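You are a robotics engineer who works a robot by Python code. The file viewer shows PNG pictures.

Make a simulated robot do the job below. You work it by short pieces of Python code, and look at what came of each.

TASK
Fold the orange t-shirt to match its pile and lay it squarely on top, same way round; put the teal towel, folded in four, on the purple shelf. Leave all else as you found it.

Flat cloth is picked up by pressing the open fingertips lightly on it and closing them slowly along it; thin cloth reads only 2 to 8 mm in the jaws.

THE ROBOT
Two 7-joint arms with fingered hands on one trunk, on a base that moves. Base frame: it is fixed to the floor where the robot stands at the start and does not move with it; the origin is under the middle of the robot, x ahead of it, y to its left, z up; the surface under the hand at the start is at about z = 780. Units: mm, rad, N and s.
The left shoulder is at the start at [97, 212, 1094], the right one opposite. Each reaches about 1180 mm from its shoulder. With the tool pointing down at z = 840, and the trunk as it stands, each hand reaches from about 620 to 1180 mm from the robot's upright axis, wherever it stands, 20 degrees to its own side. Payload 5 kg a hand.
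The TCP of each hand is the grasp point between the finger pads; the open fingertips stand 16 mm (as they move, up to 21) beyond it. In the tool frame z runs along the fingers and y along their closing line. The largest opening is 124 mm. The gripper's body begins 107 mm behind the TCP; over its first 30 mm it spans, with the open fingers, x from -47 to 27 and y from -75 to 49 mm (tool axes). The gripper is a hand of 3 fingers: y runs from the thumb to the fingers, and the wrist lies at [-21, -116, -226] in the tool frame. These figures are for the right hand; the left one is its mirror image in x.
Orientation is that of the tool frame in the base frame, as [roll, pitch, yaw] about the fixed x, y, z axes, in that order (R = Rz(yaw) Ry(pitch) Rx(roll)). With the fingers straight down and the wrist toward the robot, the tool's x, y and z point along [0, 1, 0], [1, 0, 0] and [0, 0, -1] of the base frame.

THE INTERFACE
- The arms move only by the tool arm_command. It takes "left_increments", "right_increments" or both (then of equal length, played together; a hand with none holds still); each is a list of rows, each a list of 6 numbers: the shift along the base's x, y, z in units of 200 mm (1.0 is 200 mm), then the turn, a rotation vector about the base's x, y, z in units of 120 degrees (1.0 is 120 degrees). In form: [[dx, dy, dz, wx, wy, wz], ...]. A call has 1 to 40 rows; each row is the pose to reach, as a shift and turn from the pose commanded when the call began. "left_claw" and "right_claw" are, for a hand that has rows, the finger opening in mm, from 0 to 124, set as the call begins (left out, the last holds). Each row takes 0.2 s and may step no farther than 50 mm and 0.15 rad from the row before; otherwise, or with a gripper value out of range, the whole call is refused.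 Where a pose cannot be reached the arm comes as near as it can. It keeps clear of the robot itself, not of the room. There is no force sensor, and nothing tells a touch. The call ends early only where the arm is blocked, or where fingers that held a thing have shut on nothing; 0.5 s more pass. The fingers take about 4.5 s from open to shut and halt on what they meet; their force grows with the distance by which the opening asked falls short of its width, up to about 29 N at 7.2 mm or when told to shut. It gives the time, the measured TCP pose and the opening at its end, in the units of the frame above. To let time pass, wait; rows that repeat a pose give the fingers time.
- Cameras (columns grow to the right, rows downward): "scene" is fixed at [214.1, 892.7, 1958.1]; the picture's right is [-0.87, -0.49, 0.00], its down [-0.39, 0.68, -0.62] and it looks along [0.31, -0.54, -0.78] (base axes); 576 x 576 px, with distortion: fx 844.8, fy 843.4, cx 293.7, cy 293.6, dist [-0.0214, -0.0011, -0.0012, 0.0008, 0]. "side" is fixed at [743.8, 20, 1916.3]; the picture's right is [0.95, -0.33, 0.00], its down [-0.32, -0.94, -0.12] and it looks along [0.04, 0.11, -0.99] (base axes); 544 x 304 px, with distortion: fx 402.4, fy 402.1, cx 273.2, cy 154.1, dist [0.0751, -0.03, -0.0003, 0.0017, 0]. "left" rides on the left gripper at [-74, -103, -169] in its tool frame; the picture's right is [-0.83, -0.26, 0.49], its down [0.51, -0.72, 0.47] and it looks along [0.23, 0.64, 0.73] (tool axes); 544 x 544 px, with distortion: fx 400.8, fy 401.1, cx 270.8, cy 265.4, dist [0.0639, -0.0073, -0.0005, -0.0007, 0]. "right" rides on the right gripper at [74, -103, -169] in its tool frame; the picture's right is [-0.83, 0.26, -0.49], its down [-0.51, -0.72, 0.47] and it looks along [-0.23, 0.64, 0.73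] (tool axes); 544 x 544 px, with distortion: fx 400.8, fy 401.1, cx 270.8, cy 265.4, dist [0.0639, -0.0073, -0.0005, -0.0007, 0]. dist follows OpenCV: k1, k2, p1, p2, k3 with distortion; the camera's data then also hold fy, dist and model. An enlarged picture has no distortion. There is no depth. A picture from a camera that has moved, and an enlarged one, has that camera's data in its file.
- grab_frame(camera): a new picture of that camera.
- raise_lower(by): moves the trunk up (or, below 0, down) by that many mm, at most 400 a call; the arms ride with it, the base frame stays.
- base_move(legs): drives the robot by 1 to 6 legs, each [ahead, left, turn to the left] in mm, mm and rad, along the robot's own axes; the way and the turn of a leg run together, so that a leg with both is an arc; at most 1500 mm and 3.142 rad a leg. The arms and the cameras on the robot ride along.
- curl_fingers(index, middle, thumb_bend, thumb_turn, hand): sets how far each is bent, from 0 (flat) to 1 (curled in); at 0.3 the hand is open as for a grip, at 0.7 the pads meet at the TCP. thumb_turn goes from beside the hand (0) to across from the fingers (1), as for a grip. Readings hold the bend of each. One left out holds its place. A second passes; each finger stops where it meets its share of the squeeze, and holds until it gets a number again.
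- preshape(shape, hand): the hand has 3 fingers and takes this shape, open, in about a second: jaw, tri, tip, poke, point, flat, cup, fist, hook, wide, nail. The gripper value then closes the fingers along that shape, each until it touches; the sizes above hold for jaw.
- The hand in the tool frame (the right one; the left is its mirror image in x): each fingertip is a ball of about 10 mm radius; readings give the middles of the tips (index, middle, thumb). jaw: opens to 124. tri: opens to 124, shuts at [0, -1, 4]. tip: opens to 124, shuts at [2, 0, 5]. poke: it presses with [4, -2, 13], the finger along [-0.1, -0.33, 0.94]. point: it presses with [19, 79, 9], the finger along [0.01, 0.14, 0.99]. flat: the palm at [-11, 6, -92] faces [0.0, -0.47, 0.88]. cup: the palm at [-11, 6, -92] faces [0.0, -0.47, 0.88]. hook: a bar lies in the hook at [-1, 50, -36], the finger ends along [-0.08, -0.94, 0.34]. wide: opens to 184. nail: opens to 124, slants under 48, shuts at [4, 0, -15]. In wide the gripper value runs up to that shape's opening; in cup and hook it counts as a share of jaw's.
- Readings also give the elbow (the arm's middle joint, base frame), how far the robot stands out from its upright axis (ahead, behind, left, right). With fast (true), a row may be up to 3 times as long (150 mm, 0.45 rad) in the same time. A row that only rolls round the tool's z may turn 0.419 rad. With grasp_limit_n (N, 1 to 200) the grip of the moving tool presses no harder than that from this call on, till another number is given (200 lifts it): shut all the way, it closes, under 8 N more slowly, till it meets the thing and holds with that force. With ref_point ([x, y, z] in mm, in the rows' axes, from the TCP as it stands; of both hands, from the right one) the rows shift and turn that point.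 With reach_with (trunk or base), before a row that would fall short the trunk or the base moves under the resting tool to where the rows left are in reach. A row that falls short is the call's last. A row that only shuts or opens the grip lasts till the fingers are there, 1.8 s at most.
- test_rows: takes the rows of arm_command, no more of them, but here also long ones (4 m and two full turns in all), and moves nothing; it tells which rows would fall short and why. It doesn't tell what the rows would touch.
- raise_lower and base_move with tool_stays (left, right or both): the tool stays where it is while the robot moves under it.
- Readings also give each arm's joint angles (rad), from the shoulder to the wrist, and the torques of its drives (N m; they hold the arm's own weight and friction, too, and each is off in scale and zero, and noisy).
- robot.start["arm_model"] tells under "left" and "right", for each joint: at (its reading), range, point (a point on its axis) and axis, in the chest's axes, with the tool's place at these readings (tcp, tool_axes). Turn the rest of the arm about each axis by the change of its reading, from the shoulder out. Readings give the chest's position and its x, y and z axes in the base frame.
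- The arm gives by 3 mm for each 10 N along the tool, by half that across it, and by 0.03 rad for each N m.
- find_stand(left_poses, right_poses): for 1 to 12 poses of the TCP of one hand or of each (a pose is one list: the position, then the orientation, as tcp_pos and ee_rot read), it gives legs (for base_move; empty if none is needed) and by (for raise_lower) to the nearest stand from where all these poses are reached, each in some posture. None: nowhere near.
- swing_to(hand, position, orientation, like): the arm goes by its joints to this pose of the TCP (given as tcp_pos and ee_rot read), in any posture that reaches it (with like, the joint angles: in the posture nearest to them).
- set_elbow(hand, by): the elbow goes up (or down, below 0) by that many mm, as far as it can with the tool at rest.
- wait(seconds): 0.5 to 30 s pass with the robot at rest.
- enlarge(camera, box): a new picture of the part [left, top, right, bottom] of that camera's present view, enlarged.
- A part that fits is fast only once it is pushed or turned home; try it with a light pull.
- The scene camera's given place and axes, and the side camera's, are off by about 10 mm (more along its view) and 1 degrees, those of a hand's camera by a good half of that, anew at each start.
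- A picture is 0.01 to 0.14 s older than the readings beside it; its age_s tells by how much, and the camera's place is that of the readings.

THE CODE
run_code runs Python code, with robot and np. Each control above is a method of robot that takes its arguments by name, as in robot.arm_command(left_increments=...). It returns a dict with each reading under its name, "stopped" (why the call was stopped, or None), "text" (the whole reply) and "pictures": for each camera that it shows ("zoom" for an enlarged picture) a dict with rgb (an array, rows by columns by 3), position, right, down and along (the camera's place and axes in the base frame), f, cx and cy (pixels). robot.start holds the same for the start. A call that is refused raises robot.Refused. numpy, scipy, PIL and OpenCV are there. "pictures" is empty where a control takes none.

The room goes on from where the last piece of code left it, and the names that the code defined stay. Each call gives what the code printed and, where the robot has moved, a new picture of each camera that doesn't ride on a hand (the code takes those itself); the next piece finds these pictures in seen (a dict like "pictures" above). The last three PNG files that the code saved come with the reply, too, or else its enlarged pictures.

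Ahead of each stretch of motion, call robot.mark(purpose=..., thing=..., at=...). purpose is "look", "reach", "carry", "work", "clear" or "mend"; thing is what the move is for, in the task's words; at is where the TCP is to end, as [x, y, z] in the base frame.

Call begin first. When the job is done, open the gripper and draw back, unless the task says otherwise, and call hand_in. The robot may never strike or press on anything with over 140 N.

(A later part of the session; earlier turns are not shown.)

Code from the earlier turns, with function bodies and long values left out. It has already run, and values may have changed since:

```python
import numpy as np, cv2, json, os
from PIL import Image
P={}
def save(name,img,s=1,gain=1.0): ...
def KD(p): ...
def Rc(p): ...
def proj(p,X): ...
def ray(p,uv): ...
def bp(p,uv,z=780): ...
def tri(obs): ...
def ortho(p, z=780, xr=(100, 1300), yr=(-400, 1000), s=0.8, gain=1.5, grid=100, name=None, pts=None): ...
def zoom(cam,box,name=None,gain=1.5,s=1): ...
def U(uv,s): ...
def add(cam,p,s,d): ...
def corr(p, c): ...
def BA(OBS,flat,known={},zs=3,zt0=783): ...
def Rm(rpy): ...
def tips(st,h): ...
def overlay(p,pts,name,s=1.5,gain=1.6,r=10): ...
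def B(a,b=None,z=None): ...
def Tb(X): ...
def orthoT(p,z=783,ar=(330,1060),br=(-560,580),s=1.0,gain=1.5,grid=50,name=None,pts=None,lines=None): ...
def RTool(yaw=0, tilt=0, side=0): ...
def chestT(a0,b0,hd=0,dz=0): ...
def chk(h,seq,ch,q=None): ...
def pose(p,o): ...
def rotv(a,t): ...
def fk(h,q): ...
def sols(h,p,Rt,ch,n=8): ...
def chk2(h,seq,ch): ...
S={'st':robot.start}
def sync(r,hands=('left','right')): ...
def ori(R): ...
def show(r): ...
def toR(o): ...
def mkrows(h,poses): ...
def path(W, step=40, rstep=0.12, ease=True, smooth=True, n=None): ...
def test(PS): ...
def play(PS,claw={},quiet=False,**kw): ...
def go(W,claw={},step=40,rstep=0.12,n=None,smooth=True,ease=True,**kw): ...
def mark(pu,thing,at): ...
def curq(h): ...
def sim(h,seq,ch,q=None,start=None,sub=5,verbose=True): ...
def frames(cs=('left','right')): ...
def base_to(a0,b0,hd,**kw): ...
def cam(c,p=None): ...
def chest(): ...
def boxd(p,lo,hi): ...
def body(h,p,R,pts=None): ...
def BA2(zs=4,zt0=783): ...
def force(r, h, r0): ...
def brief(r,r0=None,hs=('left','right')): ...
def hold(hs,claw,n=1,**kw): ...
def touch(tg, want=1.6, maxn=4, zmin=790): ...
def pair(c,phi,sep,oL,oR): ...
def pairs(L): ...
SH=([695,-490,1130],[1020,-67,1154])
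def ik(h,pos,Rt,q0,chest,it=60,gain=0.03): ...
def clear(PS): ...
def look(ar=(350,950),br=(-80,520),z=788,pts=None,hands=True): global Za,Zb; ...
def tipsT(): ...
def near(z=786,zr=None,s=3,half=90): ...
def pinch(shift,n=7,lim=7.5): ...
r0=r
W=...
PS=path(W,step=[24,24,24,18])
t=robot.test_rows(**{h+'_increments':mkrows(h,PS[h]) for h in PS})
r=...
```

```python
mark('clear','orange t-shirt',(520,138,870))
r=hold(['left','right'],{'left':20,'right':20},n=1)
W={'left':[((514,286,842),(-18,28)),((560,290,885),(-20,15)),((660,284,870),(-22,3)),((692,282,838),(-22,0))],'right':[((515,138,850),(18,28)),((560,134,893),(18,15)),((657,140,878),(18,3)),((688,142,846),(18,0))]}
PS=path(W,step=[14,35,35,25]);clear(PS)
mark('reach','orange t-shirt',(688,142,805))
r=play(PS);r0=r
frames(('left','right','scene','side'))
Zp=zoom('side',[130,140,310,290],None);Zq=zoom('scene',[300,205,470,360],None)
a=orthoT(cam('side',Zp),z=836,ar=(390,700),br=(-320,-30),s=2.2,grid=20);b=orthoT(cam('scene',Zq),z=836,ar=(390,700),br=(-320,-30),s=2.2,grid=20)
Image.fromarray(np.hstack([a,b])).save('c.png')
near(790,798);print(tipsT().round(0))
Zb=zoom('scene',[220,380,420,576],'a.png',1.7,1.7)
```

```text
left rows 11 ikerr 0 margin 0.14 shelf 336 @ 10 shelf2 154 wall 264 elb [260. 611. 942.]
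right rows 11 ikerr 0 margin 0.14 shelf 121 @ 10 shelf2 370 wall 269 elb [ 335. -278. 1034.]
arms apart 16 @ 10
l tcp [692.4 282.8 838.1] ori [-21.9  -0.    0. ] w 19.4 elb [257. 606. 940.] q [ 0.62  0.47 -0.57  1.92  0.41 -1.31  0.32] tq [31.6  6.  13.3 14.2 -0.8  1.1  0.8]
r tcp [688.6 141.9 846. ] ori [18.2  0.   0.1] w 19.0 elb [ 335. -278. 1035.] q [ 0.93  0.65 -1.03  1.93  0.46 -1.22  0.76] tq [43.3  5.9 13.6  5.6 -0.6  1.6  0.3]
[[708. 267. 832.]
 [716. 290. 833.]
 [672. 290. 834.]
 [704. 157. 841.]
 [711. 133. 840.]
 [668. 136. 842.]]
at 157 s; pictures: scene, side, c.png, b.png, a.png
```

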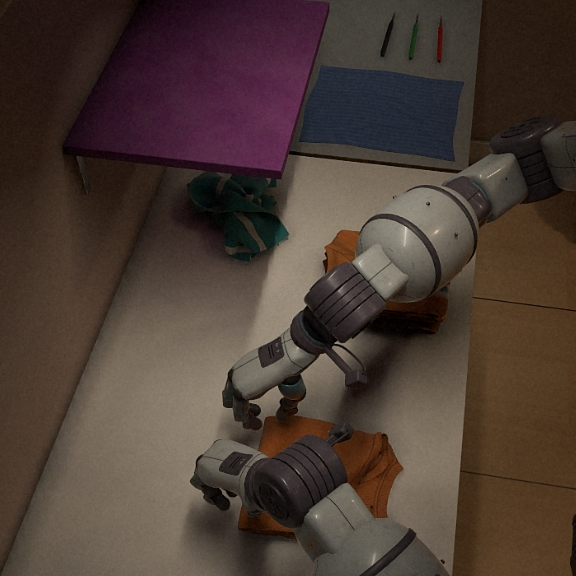

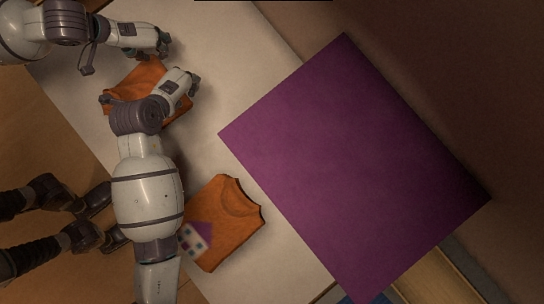

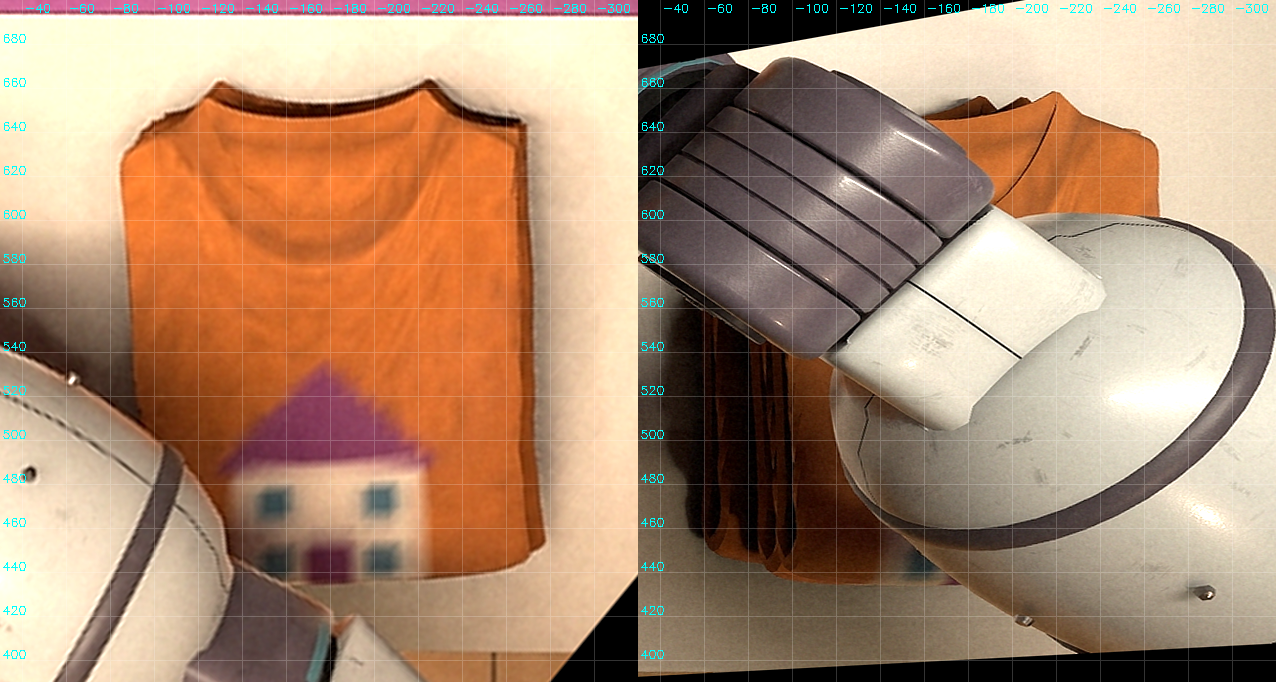

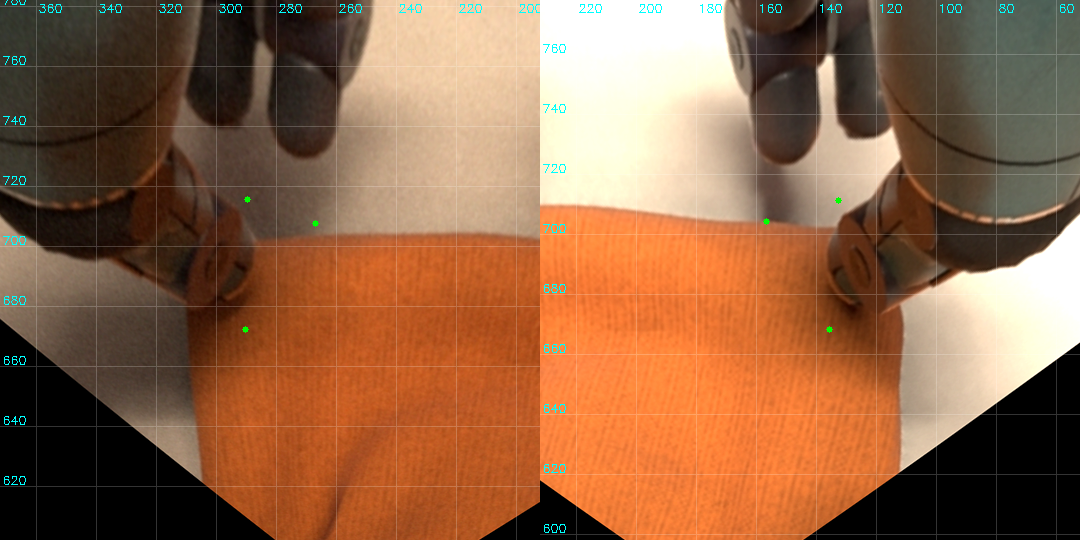

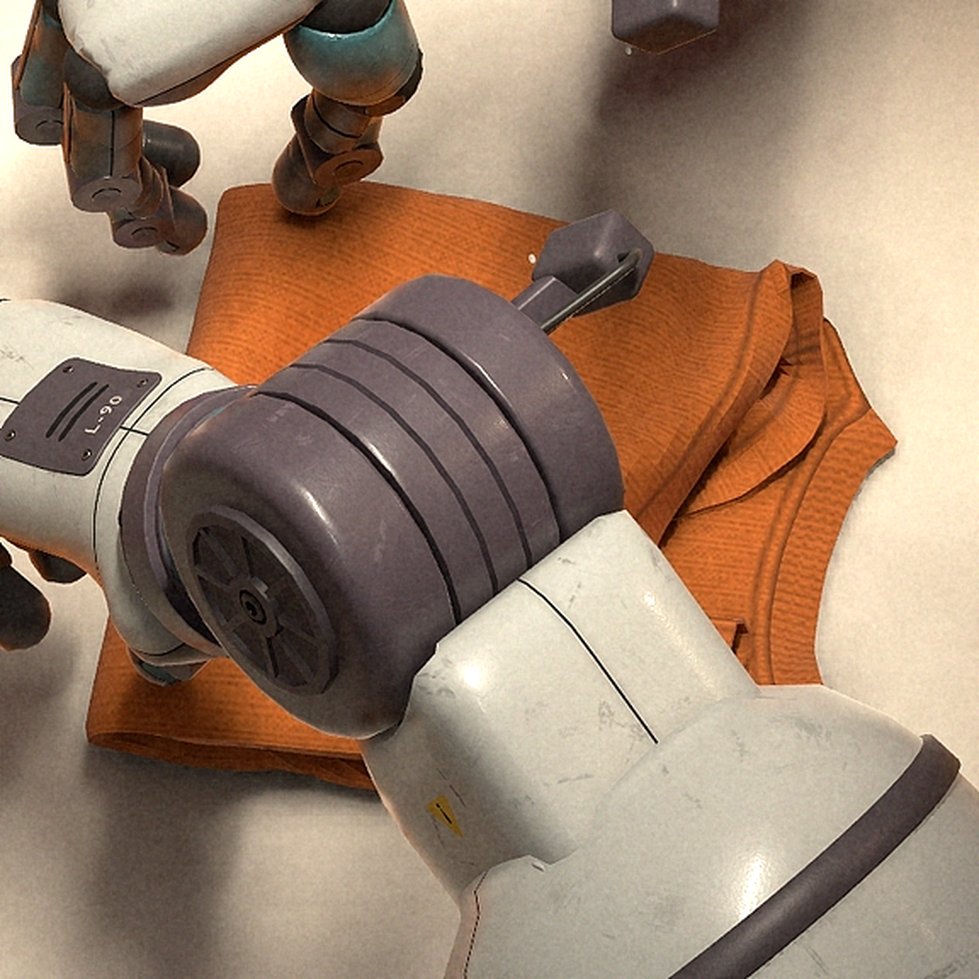

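```python
r=go({'left':[((687,281,815),(-22,-5))],'right':[((686,142,823),(18,-5))]},{'left':39,'right':39},step=12,quiet=True);r0=r
r=touch({'left':((687,281,795),(-22,-5)),'right':((686,142,803),(18,-5))},want=2.0,zmin=786);brief(r,r0);print(tipsT().round(0))
frames();Image.fromarray(np.hstack([np.clip(P[h]['rgb']*1.6,0,255).astype(np.uint8) for h in('left','right')])).save('b.png')
mark('carry','orange t-shirt',(673,138,803))
r=pinch({'left':(-12,5,0),'right':(-12,-4,0)},n=9);brief(r,r0);print(r['time_s'])
frames();Image.fromarray(np.hstack([np.clip(P[h]['rgb']*1.6,0,255).astype(np.uint8) for h in('left','right')])).save('a.png')
```

```text
{'left': (np.float64(795.0), np.float64(796.0)), 'right': (np.float64(803.0), np.float64(803.9))}
{'left': (np.float64(794.0), np.float64(795.5)), 'right': (np.float64(801.9), np.float64(802.6))}
{'left': (np.float64(794.0), np.float64(795.6)), 'right': (np.float64(800.6), np.float64(802.3))}
l cmd [687. 281. 794.] tcp [686.8 281.4 795.6] w 39.4 tips [[-9.0, 28.7, 4.8], [15.0, 29.2, 5.0], [-0.3, -30.0, 4.6]] bend [0.57, 0.58, 0.57, 1.0] F [0.  0.7 6.3]
r cmd [686.  142.  800.6] tcp [686.  142.1 802.3] w 40.5 tips [[9.9, 28.2, 4.9], [-16.5, 28.8, 5.6], [-0.1, -29.9, 3.7]] bend [0.57, 0.58, 0.55, 1.0] F [ 2.5 -2.   5.9]
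[[710. 263. 788.]
 [719. 285. 788.]
 [659. 292. 794.]
 [709. 160. 795.]
 [718. 135. 794.]
 [657. 133. 801.]]
l cmd [675. 286. 794.] tcp [675.7 285.  796.3] w 0.0 tips [[-8.1, 6.3, 5.5], [16.3, 4.2, 4.6], [-0.1, -19.5, 3.3]] bend [0.68, 0.71, 0.66, 1.0] F [ 3.6 -3.3  6.4]
r cmd [674.  138.  800.6] tcp [674.6 138.8 803. ] w 0.0 tips [[7.4, 7.9, 6.5], [-16.1, 7.0, 4.8], [-0.3, -17.4, 4.2]] bend [0.66, 0.71, 0.68, 1.0] F [2.5 0.9 7.3]
163.4
at 163 s; pictures: scene, side, b.png, a.png
```

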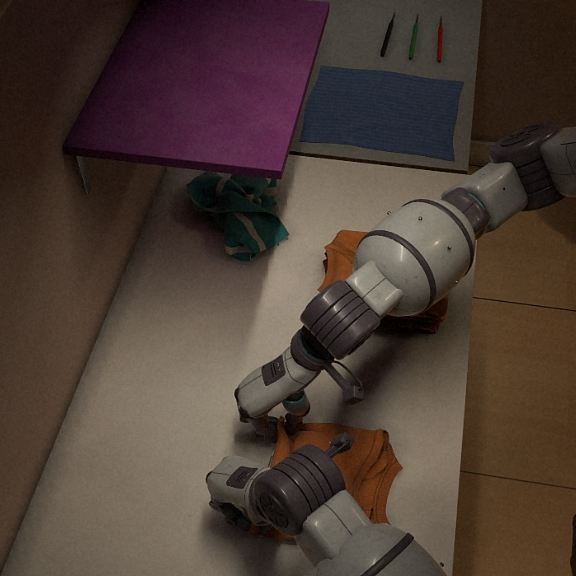

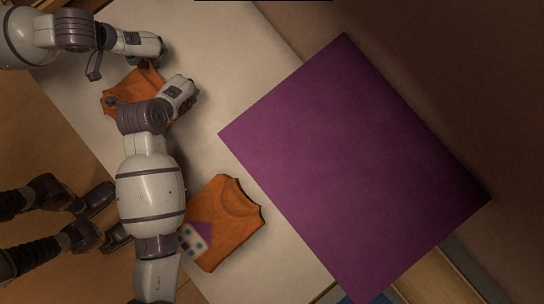

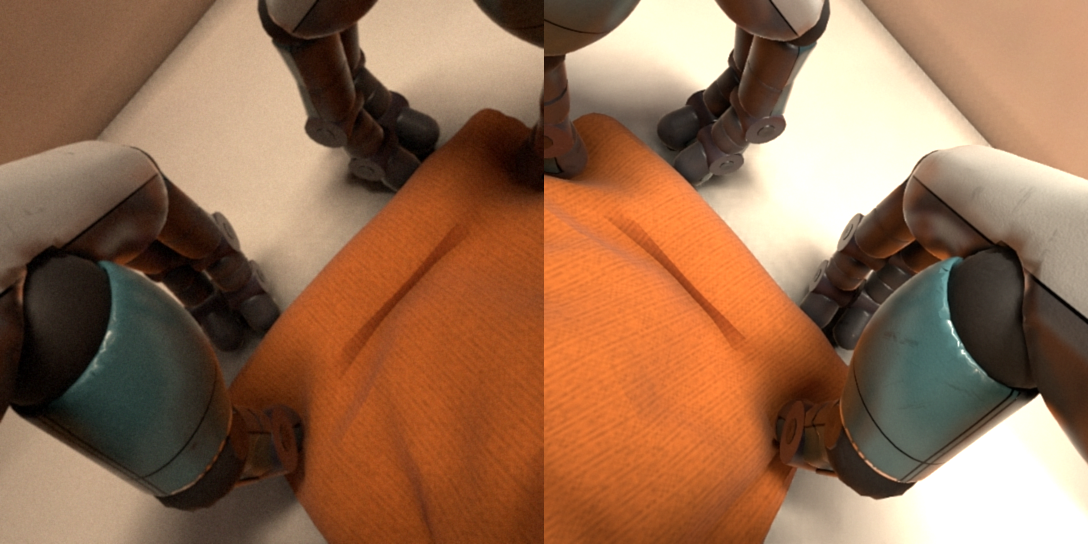

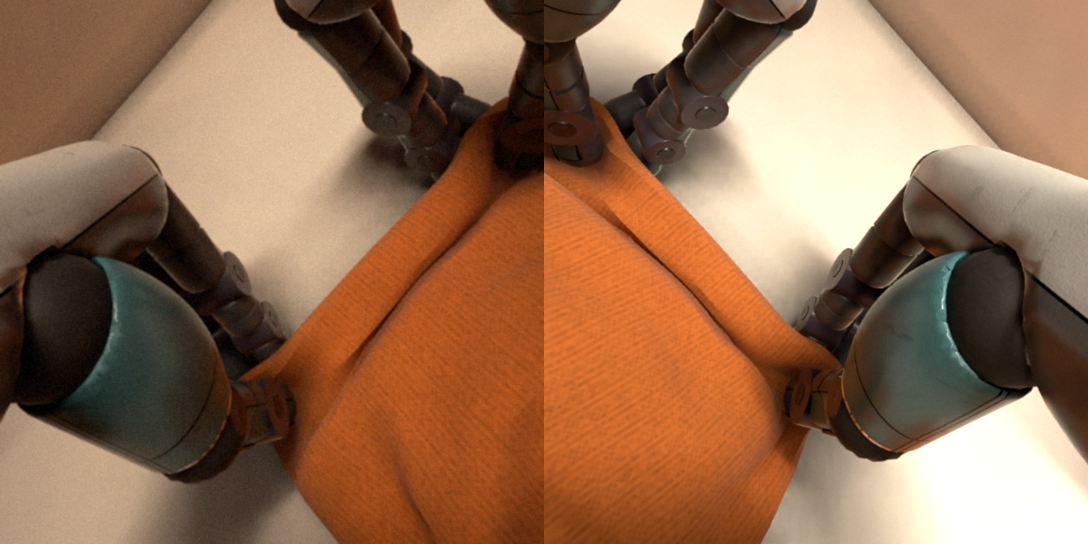

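```python
def LR(a,b,z,sep,tilt,yl=-20,yr=18,rot=0):
    d=np.array([-np.sin(np.radians(rot)),np.cos(np.radians(rot)),0])*sep/2
    return (np.array([a,b,z-7.])+d,(yl+rot,tilt)),(np.array([a,b,z*1.])-d,(yr+rot,tilt))
def LRs(L):
    w=[LR(*x) for x in L];return {'left':[a for a,b in w],'right':[b for a,b in w]}
W=LRs([(670,212,822,147,-3),(635,212,890,147,8),(585,212,990,147,24),(575,212,1085,147,38)])
PS=path(W,step=[10,20,24,24]);clear(PS);t=robot.test_rows(**{h+'_increments':mkrows(h,PS[h]) for h in PS});print(t['text'][:200])
```

```text
left rows 18 ikerr 58 margin 0.0 shelf 343 @ 7 shelf2 163 wall 273 elb [129. 666. 937.]
right rows 18 ikerr 56 margin 0.0 shelf 131 @ 0 shelf2 378 wall 275 elb [ 245. -358. 1053.]
arms apart 13 @ 2
left hand would fall short: row 15, 16, 17, 18 (row 15: joint 4 at its end (1 is at the shoulder); short by 4.0 mm and 0.017 rad; the last pose is in reach with the trunk moved by -450.0 mm; with reac
at 164 s; pictures: scene, side
```

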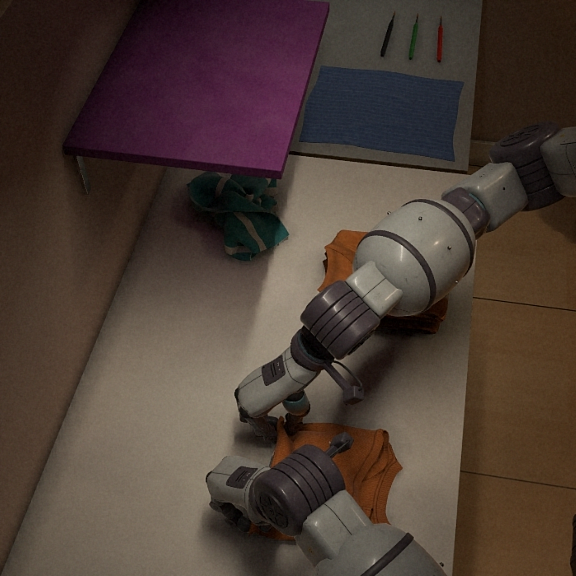

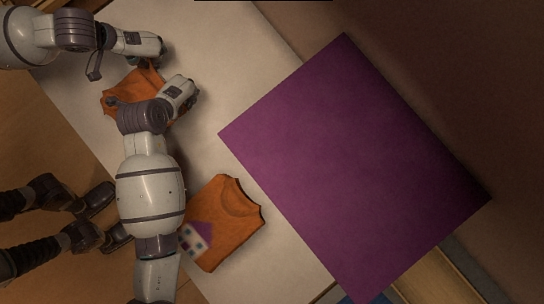

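```python
W=LRs([(671,212,822,147,-3),(640,212,890,147,8),(632,212,990,147,24),(672,212,1085,147,40)])
PS=path(W,step=[10,20,24,24]);clear(PS);t=robot.test_rows(**{h+'_increments':mkrows(h,PS[h]) for h in PS});print(t['text'][:200])
if 'every row is in reach' in t['text']:
    mark('carry','orange t-shirt',(672,138,1085))
    r=play(PS);brief(r)
    frames(('left','right','scene'));Image.fromarray(np.hstack([np.clip(P[h]['rgb']*1.6,0,255).astype(np.uint8) for h in('left','right')])).save('a.png')
    Zb=zoom('scene',[130,230,430,530],'b.png',1.8,1.7)
```

```text
left rows 18 ikerr 0 margin 0.13 shelf 323 @ 17 shelf2 163 wall 273 elb [192. 645. 937.]
right rows 18 ikerr 0 margin 0.13 shelf 131 @ 0 shelf2 377 wall 274 elb [ 280. -339. 1054.]
arms apart 13 @ 2
every row is in reach
left fingertips at the last pose, as now bent (base frame): [[541.0, 490.0, 1076.0], [541.0, 515.0, 1076.0], [521.0, 499.0, 1063.0]]
right fingertips at the last pose, as now ben
l tcp [ 672.2  285.5 1077.8] ori [-19.8  39.8   0.2] w 0.0 elb [192. 641. 934.] q [ 0.46  0.53 -0.38  2.37  0.15 -0.98  0.46] tq [23.9  8.6 11.9 13.1 -1.7  1.4  0.7]
r tcp [ 671.6  138.7 1085. ] ori [18.  39.6 -0.2] w 0.0 elb [ 281. -337. 1052.] q [ 0.83  0.8  -0.86  2.37 -0.05 -1.06  1.  ] tq [36.2  8.8 13.8  5.1 -1.5  1.5  0.2]
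l cmd [ 672.   285.5 1078. ] tcp [ 672.2  285.5 1077.8] w 0.0 tips [[-9.7, 5.5, 6.3], [15.8, 4.1, 5.7], [-0.1, -19.5, 3.3]] bend [0.68, 0.71, 0.66, 1.0] F 
r cmd [ 672.   138.5 1085. ] tcp [ 671.6  138.7 1085. ] w 0.0 tips [[9.6, 8.6, 6.0], [-15.0, 7.1, 4.2], [-0.9, -16.6, 4.3]] bend [0.68, 0.7, 0.68, 1.0] F
at 169 s; pictures: scene, side, a.png, b.png
```

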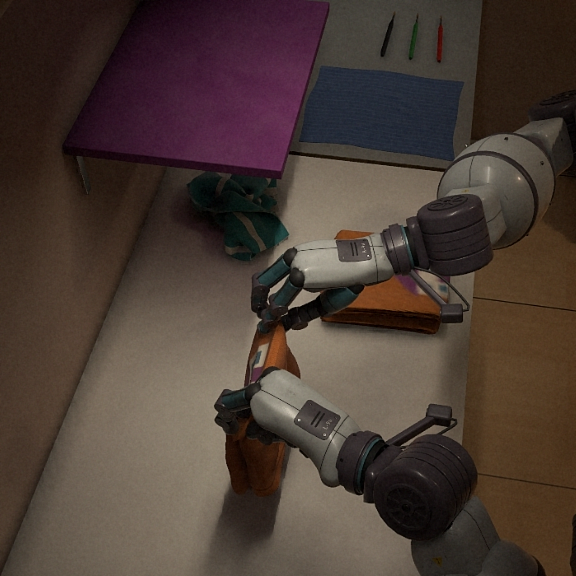

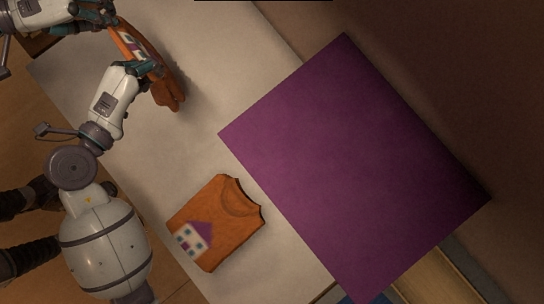

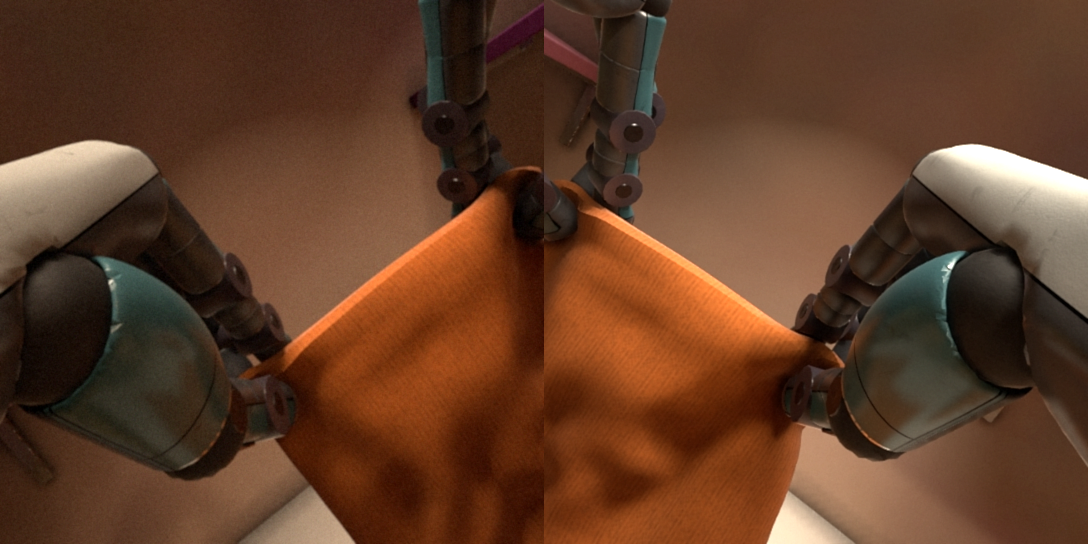

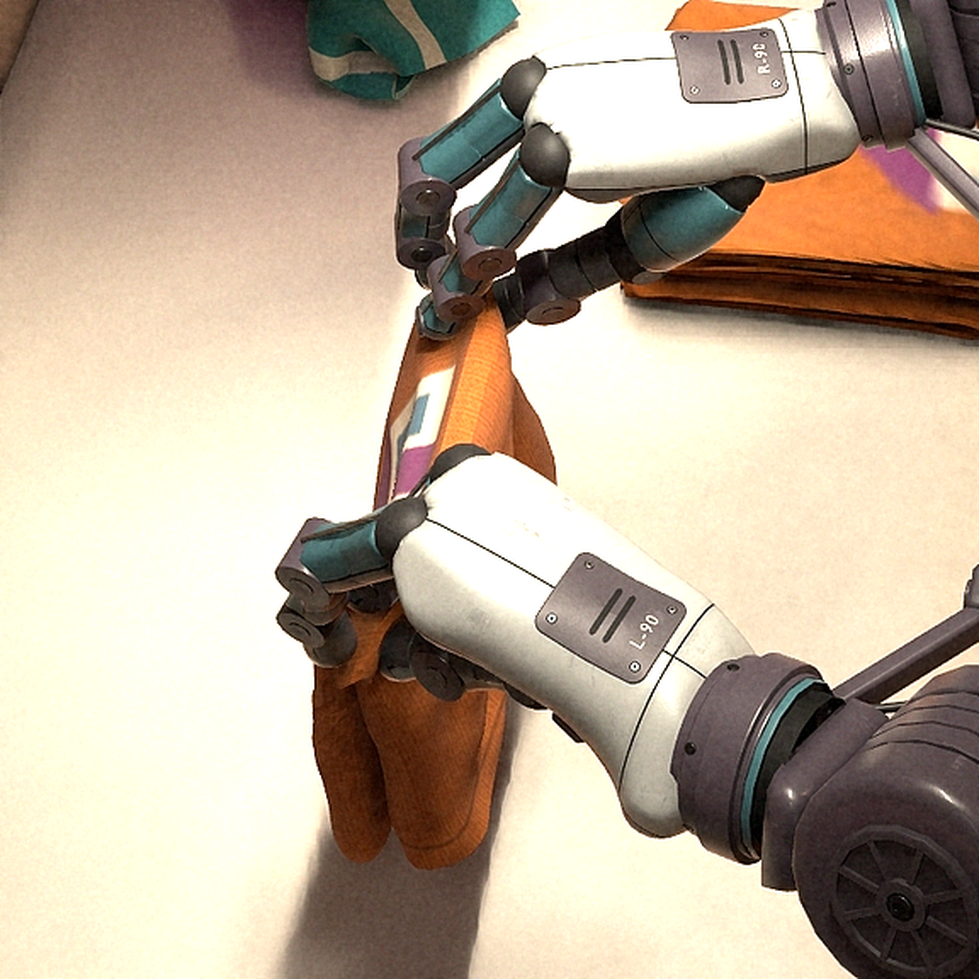

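```python
Zs=zoom('side',[90,10,230,125],'a.png',1.6,2.4)
p=cam('side',Zs);pb=cam('scene',Zb)
for nm,uv in[('chest L bottom',(362,863)),('hem L bottom',(440,868))]:
    v=Tb(ray(pb,U(uv,1.7))[0]);o=Tb(pb['position']);print(nm,[(o+v*(b-o[1])/v[1]).round(0) for b in(300,290)])
p2=cam('right');v=Tb(ray(p2,(52,75))[0]);o=Tb(p2['position']);print('shelf2 corner',o+v*(1015-o[0])/v[0])
```

```text
chest L bottom [array([690., 300., 905.]), array([694., 290., 882.])]
hem L bottom [array([657., 300., 912.]), array([660., 290., 890.])]
shelf2 corner [1015.     595.904 1112.536]
at 170 s; pictures: a.png
```

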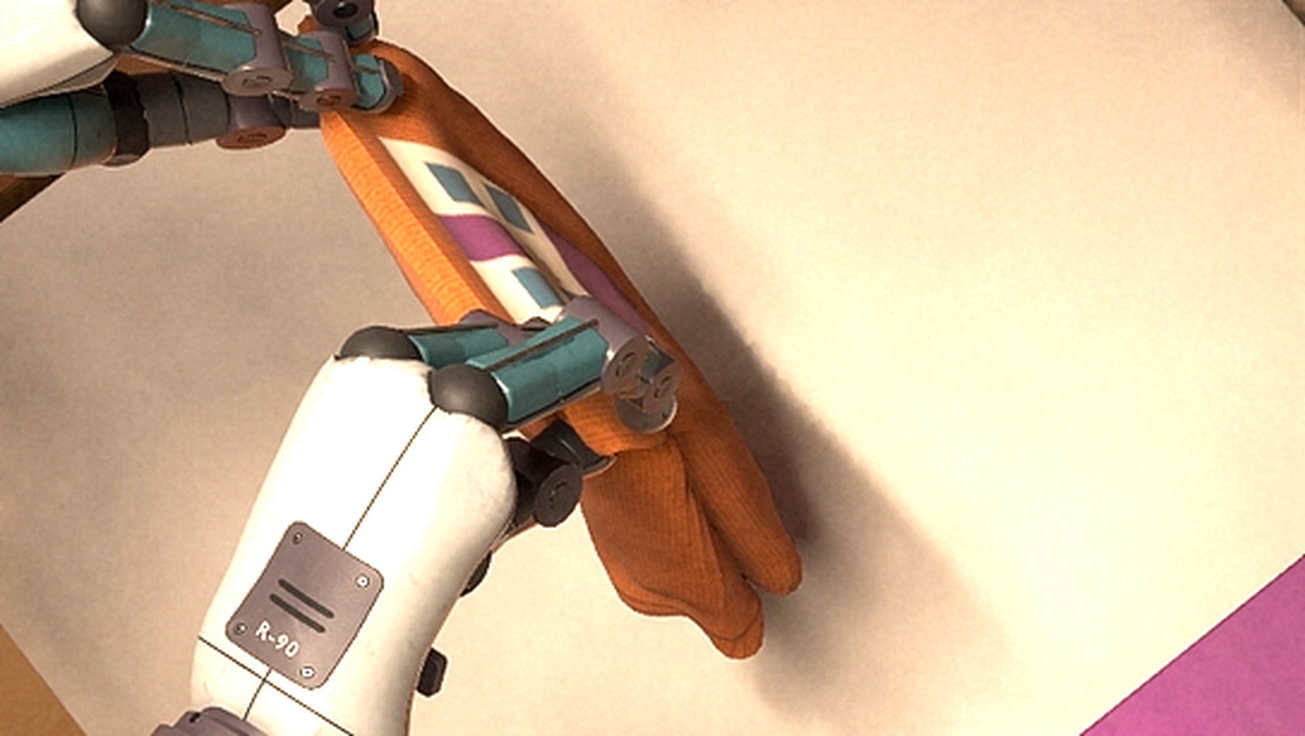

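```python
p=cam('scene')
print(Tb(bp(p,[(472,165),(570,175),(475,298),(570,308)],0)))
print(S['st']['stands out'],S['st']['trunk travel left (down, up)'])
print(Tb(bp(p,[(481,176),(470,170),(478,10)],780)))
```

```text
[[  337.05  -1401.266     0.   ]
 [   15.003 -1405.236    -0.   ]
 [  299.365  -830.279     0.   ]
 [   25.956  -838.498     0.   ]]
[660.0, 260.0, 530.0, 630.0] [-524.0, 40.0]
[[  387.553  -507.203   780.   ]
 [  410.043  -521.105   780.   ]
 [  419.978 -1089.985   780.   ]]
at 170 s; pictures: none, as the robot has not moved
```

```python
mark('carry','orange t-shirt',(582,-252,1085))
r=base_to(-45,-188,0);brief(r)
frames(('left','right','scene','side'))
Zb=zoom('scene',[260,60,520,360],'b.png',1.8,1.7)
Zs=zoom('side',[130,140,330,300],'a.png',1.6,2.4)
```

```text
l tcp [ 587.2 -102.2 1077.7] ori [-19.5  39.8   0.4] w 0.0 elb [106. 253. 934.] q [ 0.46  0.53 -0.38  2.37  0.15 -0.98  0.46] tq [24.6  9.2 12.6 12.  -1.7  1.3  0.7]
r tcp [ 587.9 -248.9 1085.1] ori [18.1 39.6 -0.1] w 0.0 elb [ 199. -724. 1052.] q [ 0.83  0.8  -0.86  2.37 -0.05 -1.06  1.  ] tq [34.7  8.5 13.6  6.6 -1.5  1.6  0.4]
base [ -41.  -191.7    0. ] -0.1
l cmd [ 587.2 -102.2 1077.7] tcp [ 587.2 -102.2 1077.7] w 0.0 tips [[-9.7, 5.5, 6.3], [15.8, 4.1, 5.7], [-0.1, -19.5, 3.3]] bend [0.68, 0.71, 0.66, 1.0] F 
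r cmd [ 587.9 -248.9 1085.1] tcp [ 587.9 -248.9 1085.1] w 0.0 tips [[9.6, 8.6, 6.0], [-15.0, 7.1, 4.2], [-0.9, -16.6, 4.3]] bend [0.68, 0.7, 0.68, 1.0] F
at 174 s; pictures: scene, side, b.png, a.png
```

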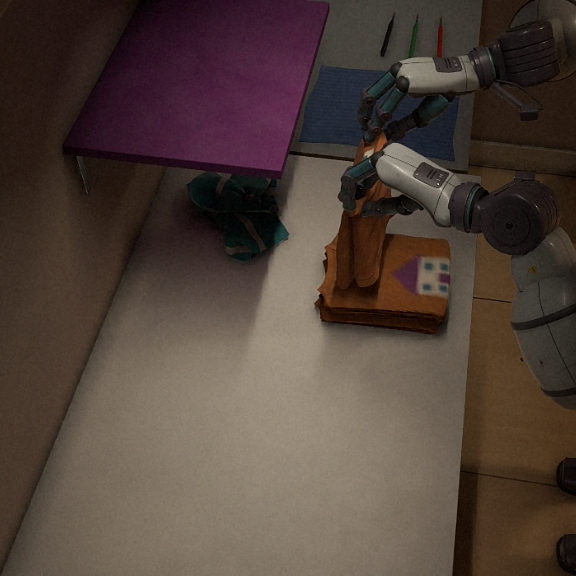

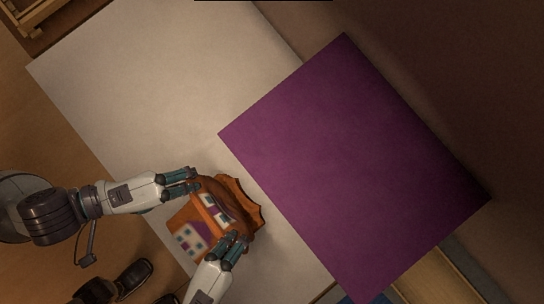

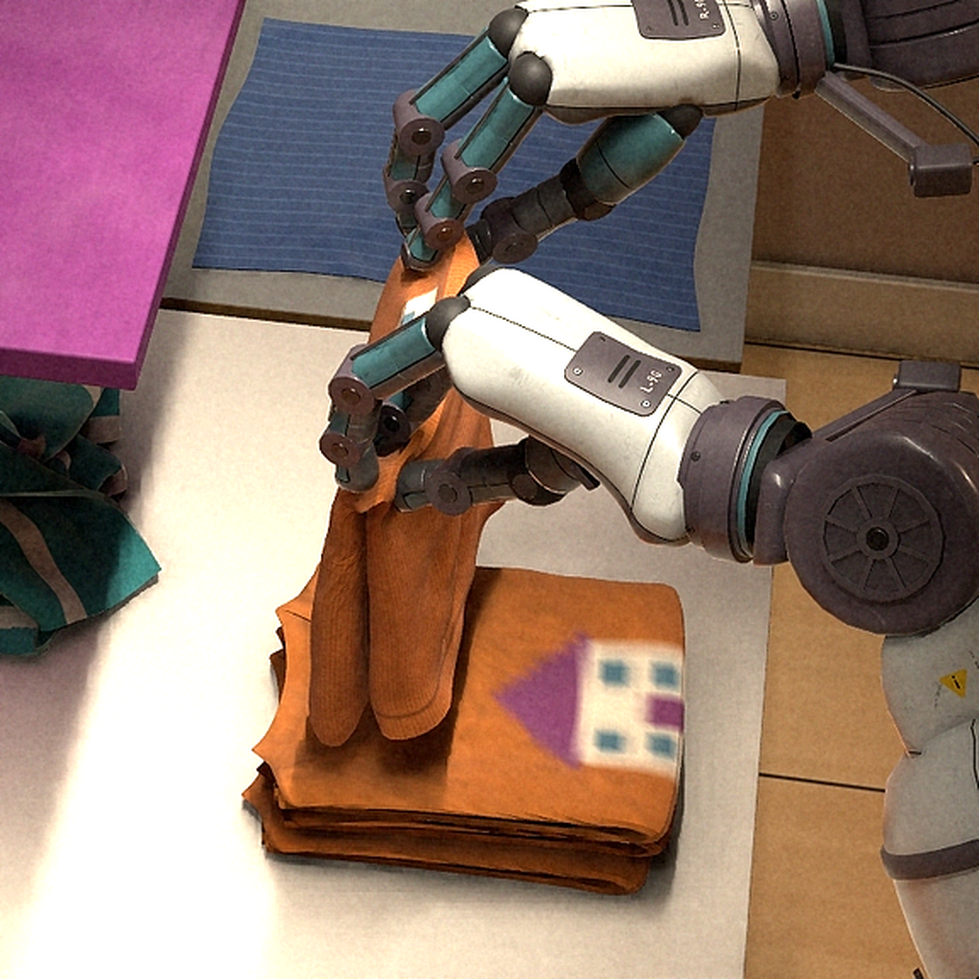

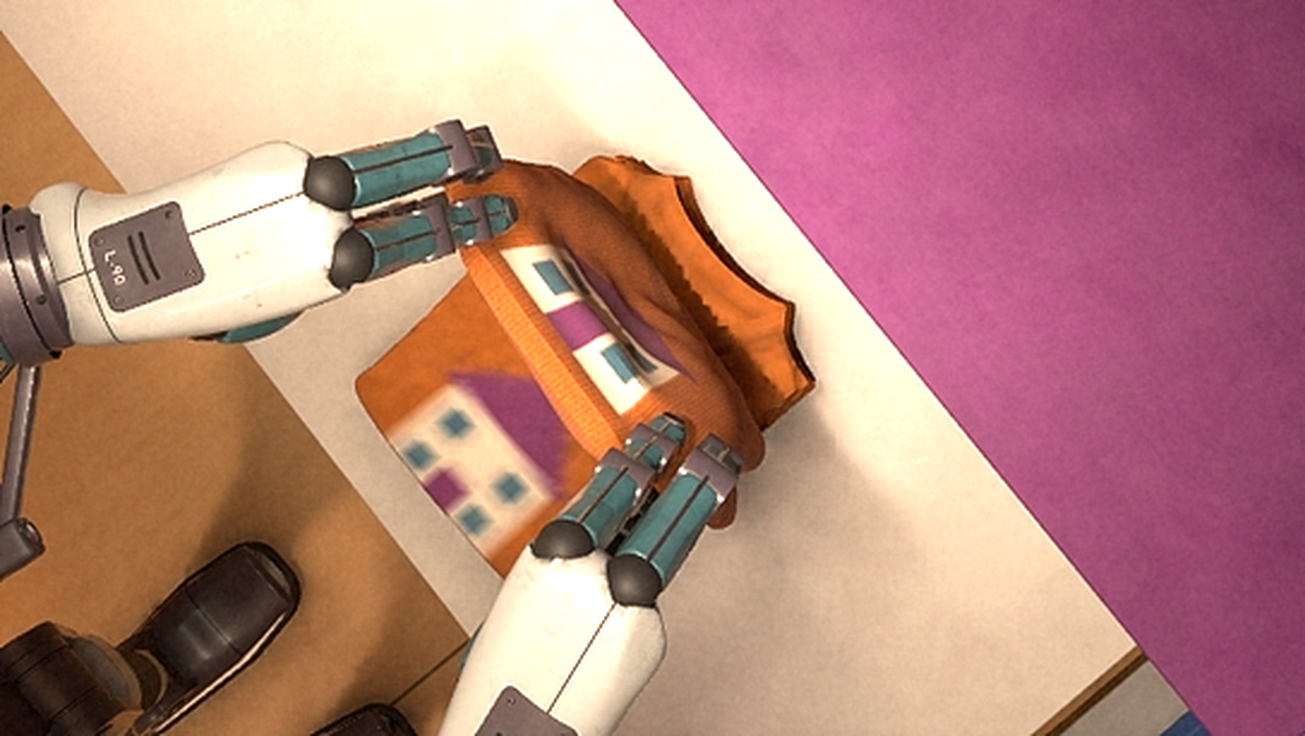

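```python
p=cam('side',Zs)
print('door',Tb(bp(p,U((575,322),2.4),1080)),'right lobe',Tb(bp(p,U((752,465),2.4),895)),'left',Tb(bp(p,U((545,170),2.4),930)))
W=LRs([(645,-171,1075,147,46,-20,18,1),(652,-171,1045,147,48,-20,18,1),(636,-172,1018,147,49,-20,18,1),(545,-175,932,147,50,-20,18,1.5),(480,-178,882,147,50,-20,18,1.5)])
PS=path(W,step=[22,16,16,20,18]);clear(PS);t=robot.test_rows(**{h+'_increments':mkrows(h,PS[h]) for h in PS});print(t['text'][:200])
# finger backs against the shelf
for h in PS:
    pts=[p_+R@np.array(v,float) for p_,R in PS[h] for v in[(0,25,5),(0,48,-20),(0,68,-50),(0,60,-100)]]
    print(h,boxd(np.array(pts),*SH).min())
```

```text
door [[ 592.33  -172.214 1080.   ]] right lobe [[ 593.962 -278.058  895.   ]] left [[610.124 -87.518 930.   ]]
left rows 21 ikerr 0 margin 0.17 shelf 44 @ 3 shelf2 516 wall 349 elb [-159.  163.  908.]
right rows 21 ikerr 0 margin 0.17 shelf 40 @ 3 shelf2 769 wall 347 elb [ -35. -688.  955.]
arms apart 72 @ 0
every row is in reach
left fingertips at the last pose, as now bent (base frame): [[492.0, 59.0, 875.0], [492.0, 84.0, 875.0], [475.0, 68.0, 858.0]]
right fingertips at the last pose, as now bent (bas
left 35.72637496084509
right 30.94036965199307
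at 175 s; pictures: scene, side
```

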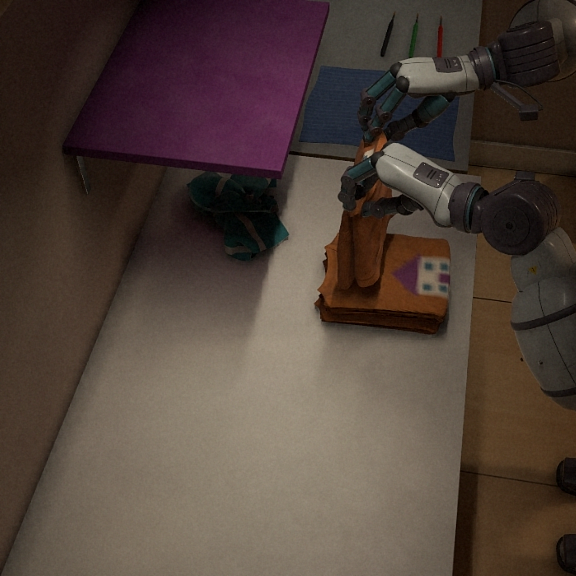

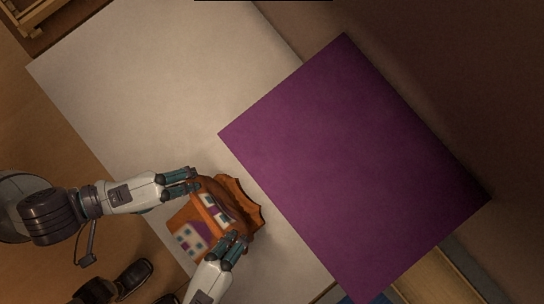

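```python
W=LRs([(645,-167,1075,147,46,-20,18,1),(654,-166,1045,147,48,-20,18,1),(638,-167,1018,147,49,-20,18,1),(548,-172,932,147,50,-20,18,1.5),(492,-176,888,147,50,-20,18,1.5)])
PS=path(W,step=[22,16,16,20,18])
mark('carry','orange t-shirt',(455,-250,866))
r=play(PS);brief(r)
def lookpile(z=850):
    global Zp,Zq
    frames(('left','right','scene','side'))
    Zp=zoom('side',[130,140,310,290],None);Zq=zoom('scene',[280,180,490,370],'b.png',1.7,1.7)
    L=[[(435,-97),(630,-84),(657,-120),(657,-219),(640,-265),(440,-272),(435,-97)]]
    a=orthoT(cam('side',Zp),z=z,ar=(390,720),br=(-330,-20),s=2.2,grid=20,lines=L);b=orthoT(cam('scene',Zq),z=z,ar=(390,720),br=(-330,-20),s=2.2,grid=20,lines=L)
    Image.fromarray(np.hstack([a,b])).save('c.png')
lookpile()
Image.fromarray(np.hstack([np.clip(P[h]['rgb']*1.6,0,255).astype(np.uint8) for h in('left','right')])).save('a.png')
```

```text
l tcp [ 490.3 -101.1  882. ] ori [-18.7  50.2  -0.2] w 0.0 elb [-145.  168.  905.] q [-0.12  0.33 -0.27  2.19 -0.2  -0.22  0.4 ] tq [ 5.9  3.8  5.6 17.8 -0.8  1.4  0.8]
r tcp [ 494.3 -247.1  887.9] ori [19.7 49.9 -0.3] w 0.0 elb [ -20. -686.  955.] q [ 0.17  0.69 -0.71  2.19 -0.96 -0.56  1.38] tq [14.3  7.5  9.1  9.7 -1.1  0.8  0.2]
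l cmd [ 490.1 -102.5  881. ] tcp [ 490.3 -101.1  882. ] w 0.0 tips [[-9.7, 5.5, 6.3], [15.8, 4.1, 5.7], [-0.1, -19.5, 3.3]] bend [0.68, 0.71, 0.66, 1.0] F 
r cmd [ 493.9 -249.5  888. ] tcp [ 494.3 -247.1  887.9] w 0.0 tips [[9.6, 8.6, 6.0], [-15.0, 7.1, 4.2], [-0.9, -16.6, 4.3]] bend [0.68, 0.7, 0.68, 1.0] F
at 179 s; pictures: scene, side, b.png, c.png, a.png
```

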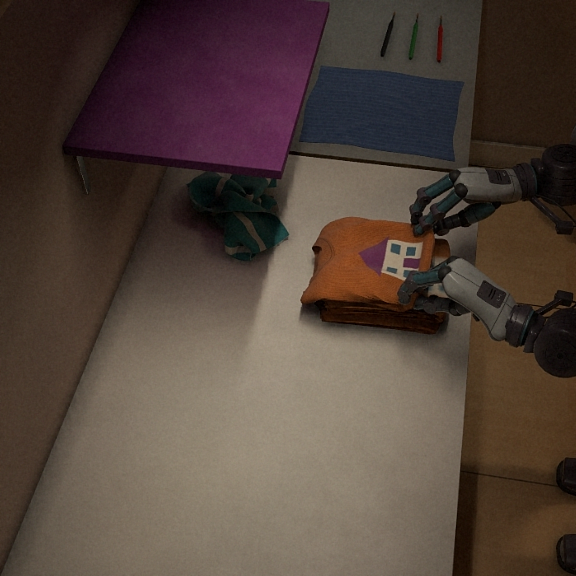

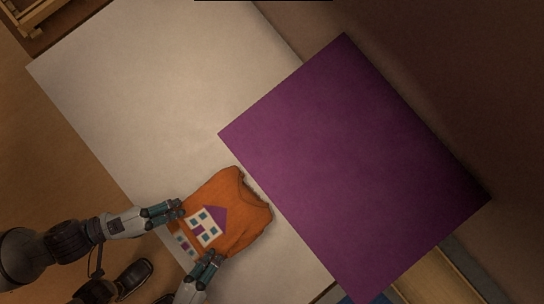

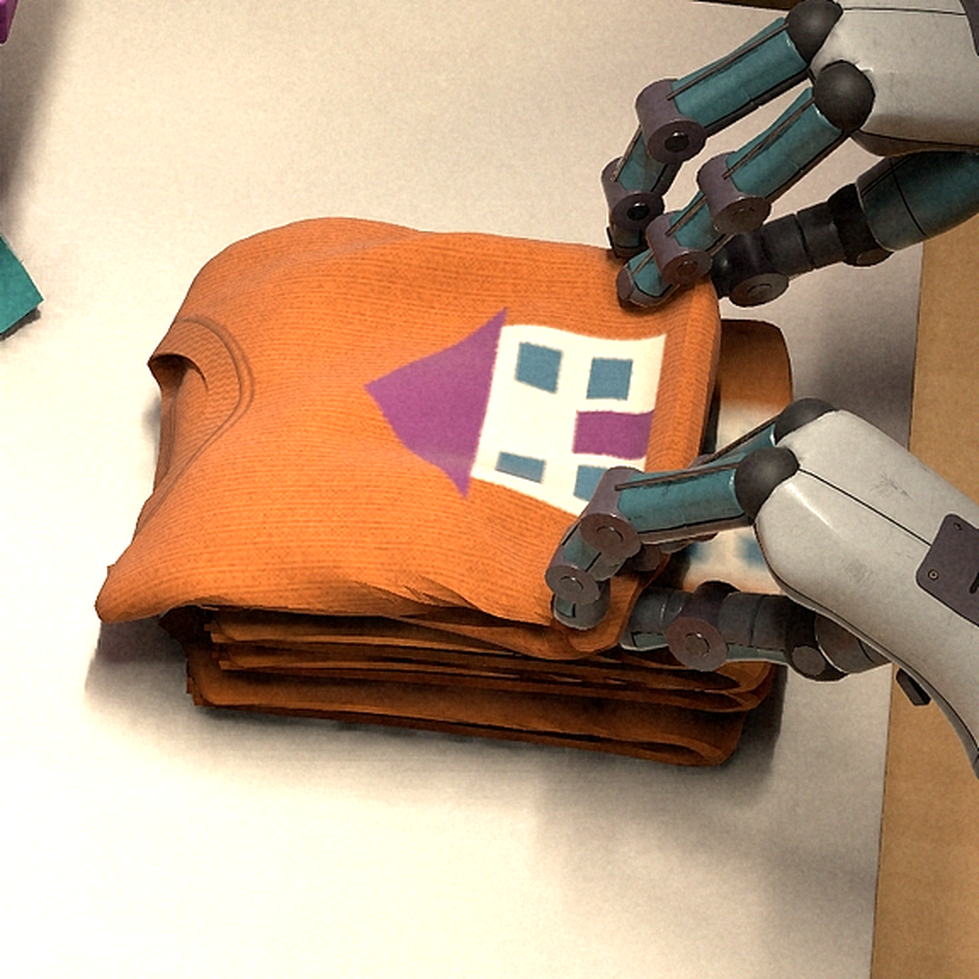

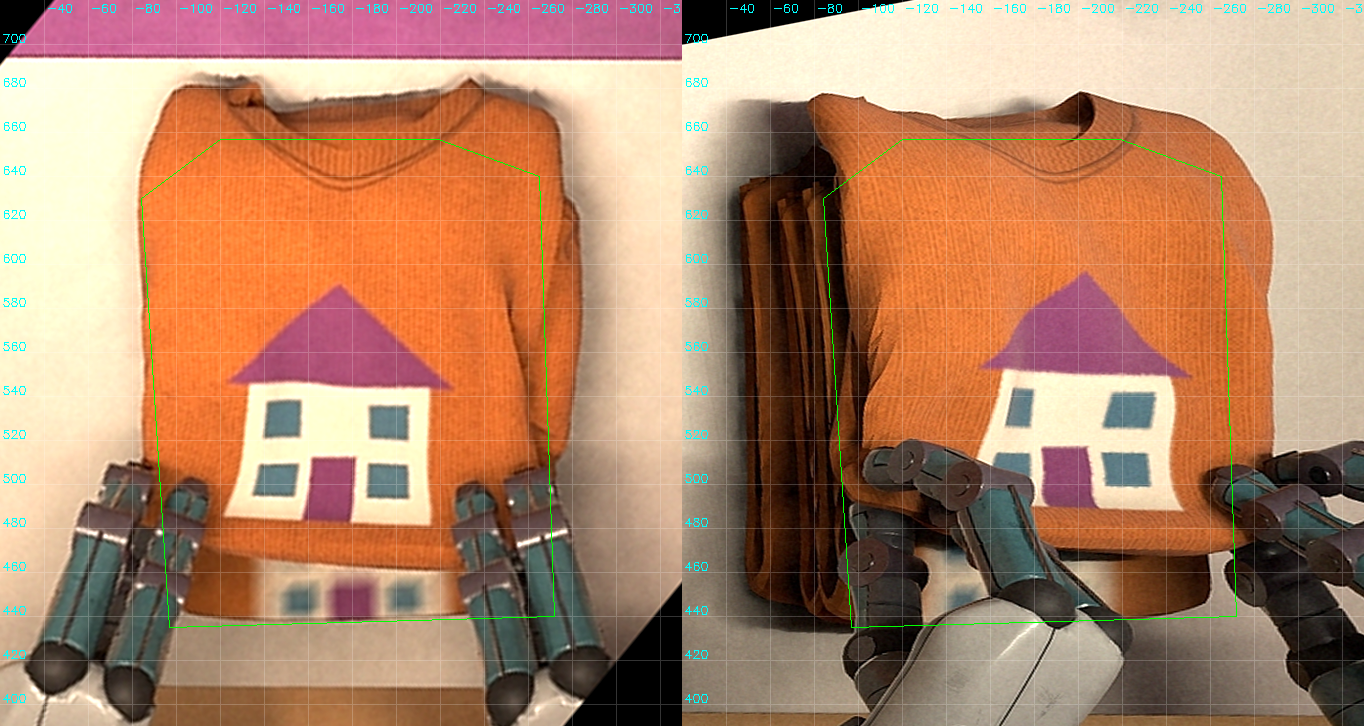

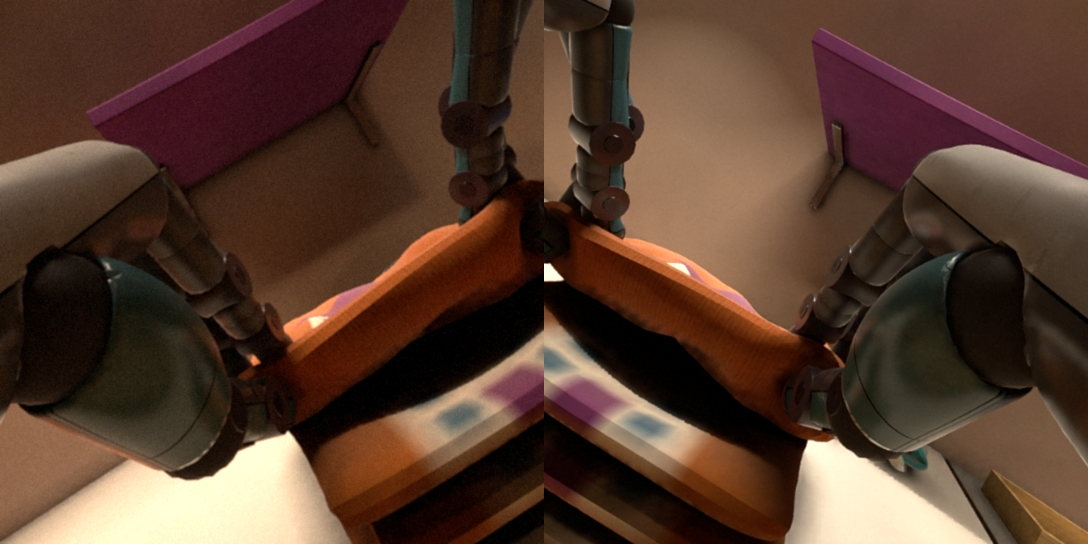

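```python
W=LRs([(468,-177,875,148,50,-20,18,1.5),(451,-178,868,148,50,-20,18,1.5)])
r=play(path(W,step=9));brief(r)
lookpile(z=860)
Image.fromarray(np.hstack([np.clip(P[h]['rgb']*1.6,0,255).astype(np.uint8) for h in('left','right')])).save('a.png')
```

```text
l tcp [ 448.7 -102.4  864.1] ori [-18.7  50.5  -0.3] w 0.0 elb [-192.  156.  918.] q [-0.22  0.3  -0.25  2.21 -0.24 -0.13  0.38] tq [-1.1  4.4  2.8 12.3 -0.4 -0.2  0.5]
r tcp [ 452.6 -249.3  867.9] ori [19.7 49.9 -0.3] w 0.0 elb [ -65. -684.  957.] q [ 0.05  0.68 -0.68  2.21 -1.11 -0.53  1.46] tq [ 9.7  8.9  7.8 10.4 -0.8  0.2  0.2]
l cmd [ 449.1 -104.   861. ] tcp [ 448.7 -102.4  864.1] w 0.0 tips [[-9.1, 5.3, 5.9], [15.8, 4.1, 5.7], [0.0, -16.8, 4.3]] bend [0.67, 0.7, 0.67, 1.0] F 
r cmd [ 452.9 -252.   868. ] tcp [ 452.6 -249.3  867.9] w 0.0 tips [[9.6, 8.6, 6.0], [-15.0, 7.1, 4.2], [-0.9, -16.6, 4.3]] bend [0.68, 0.7, 0.68, 1.0] F
at 181 s; pictures: scene, side, b.png, c.png, a.png
```

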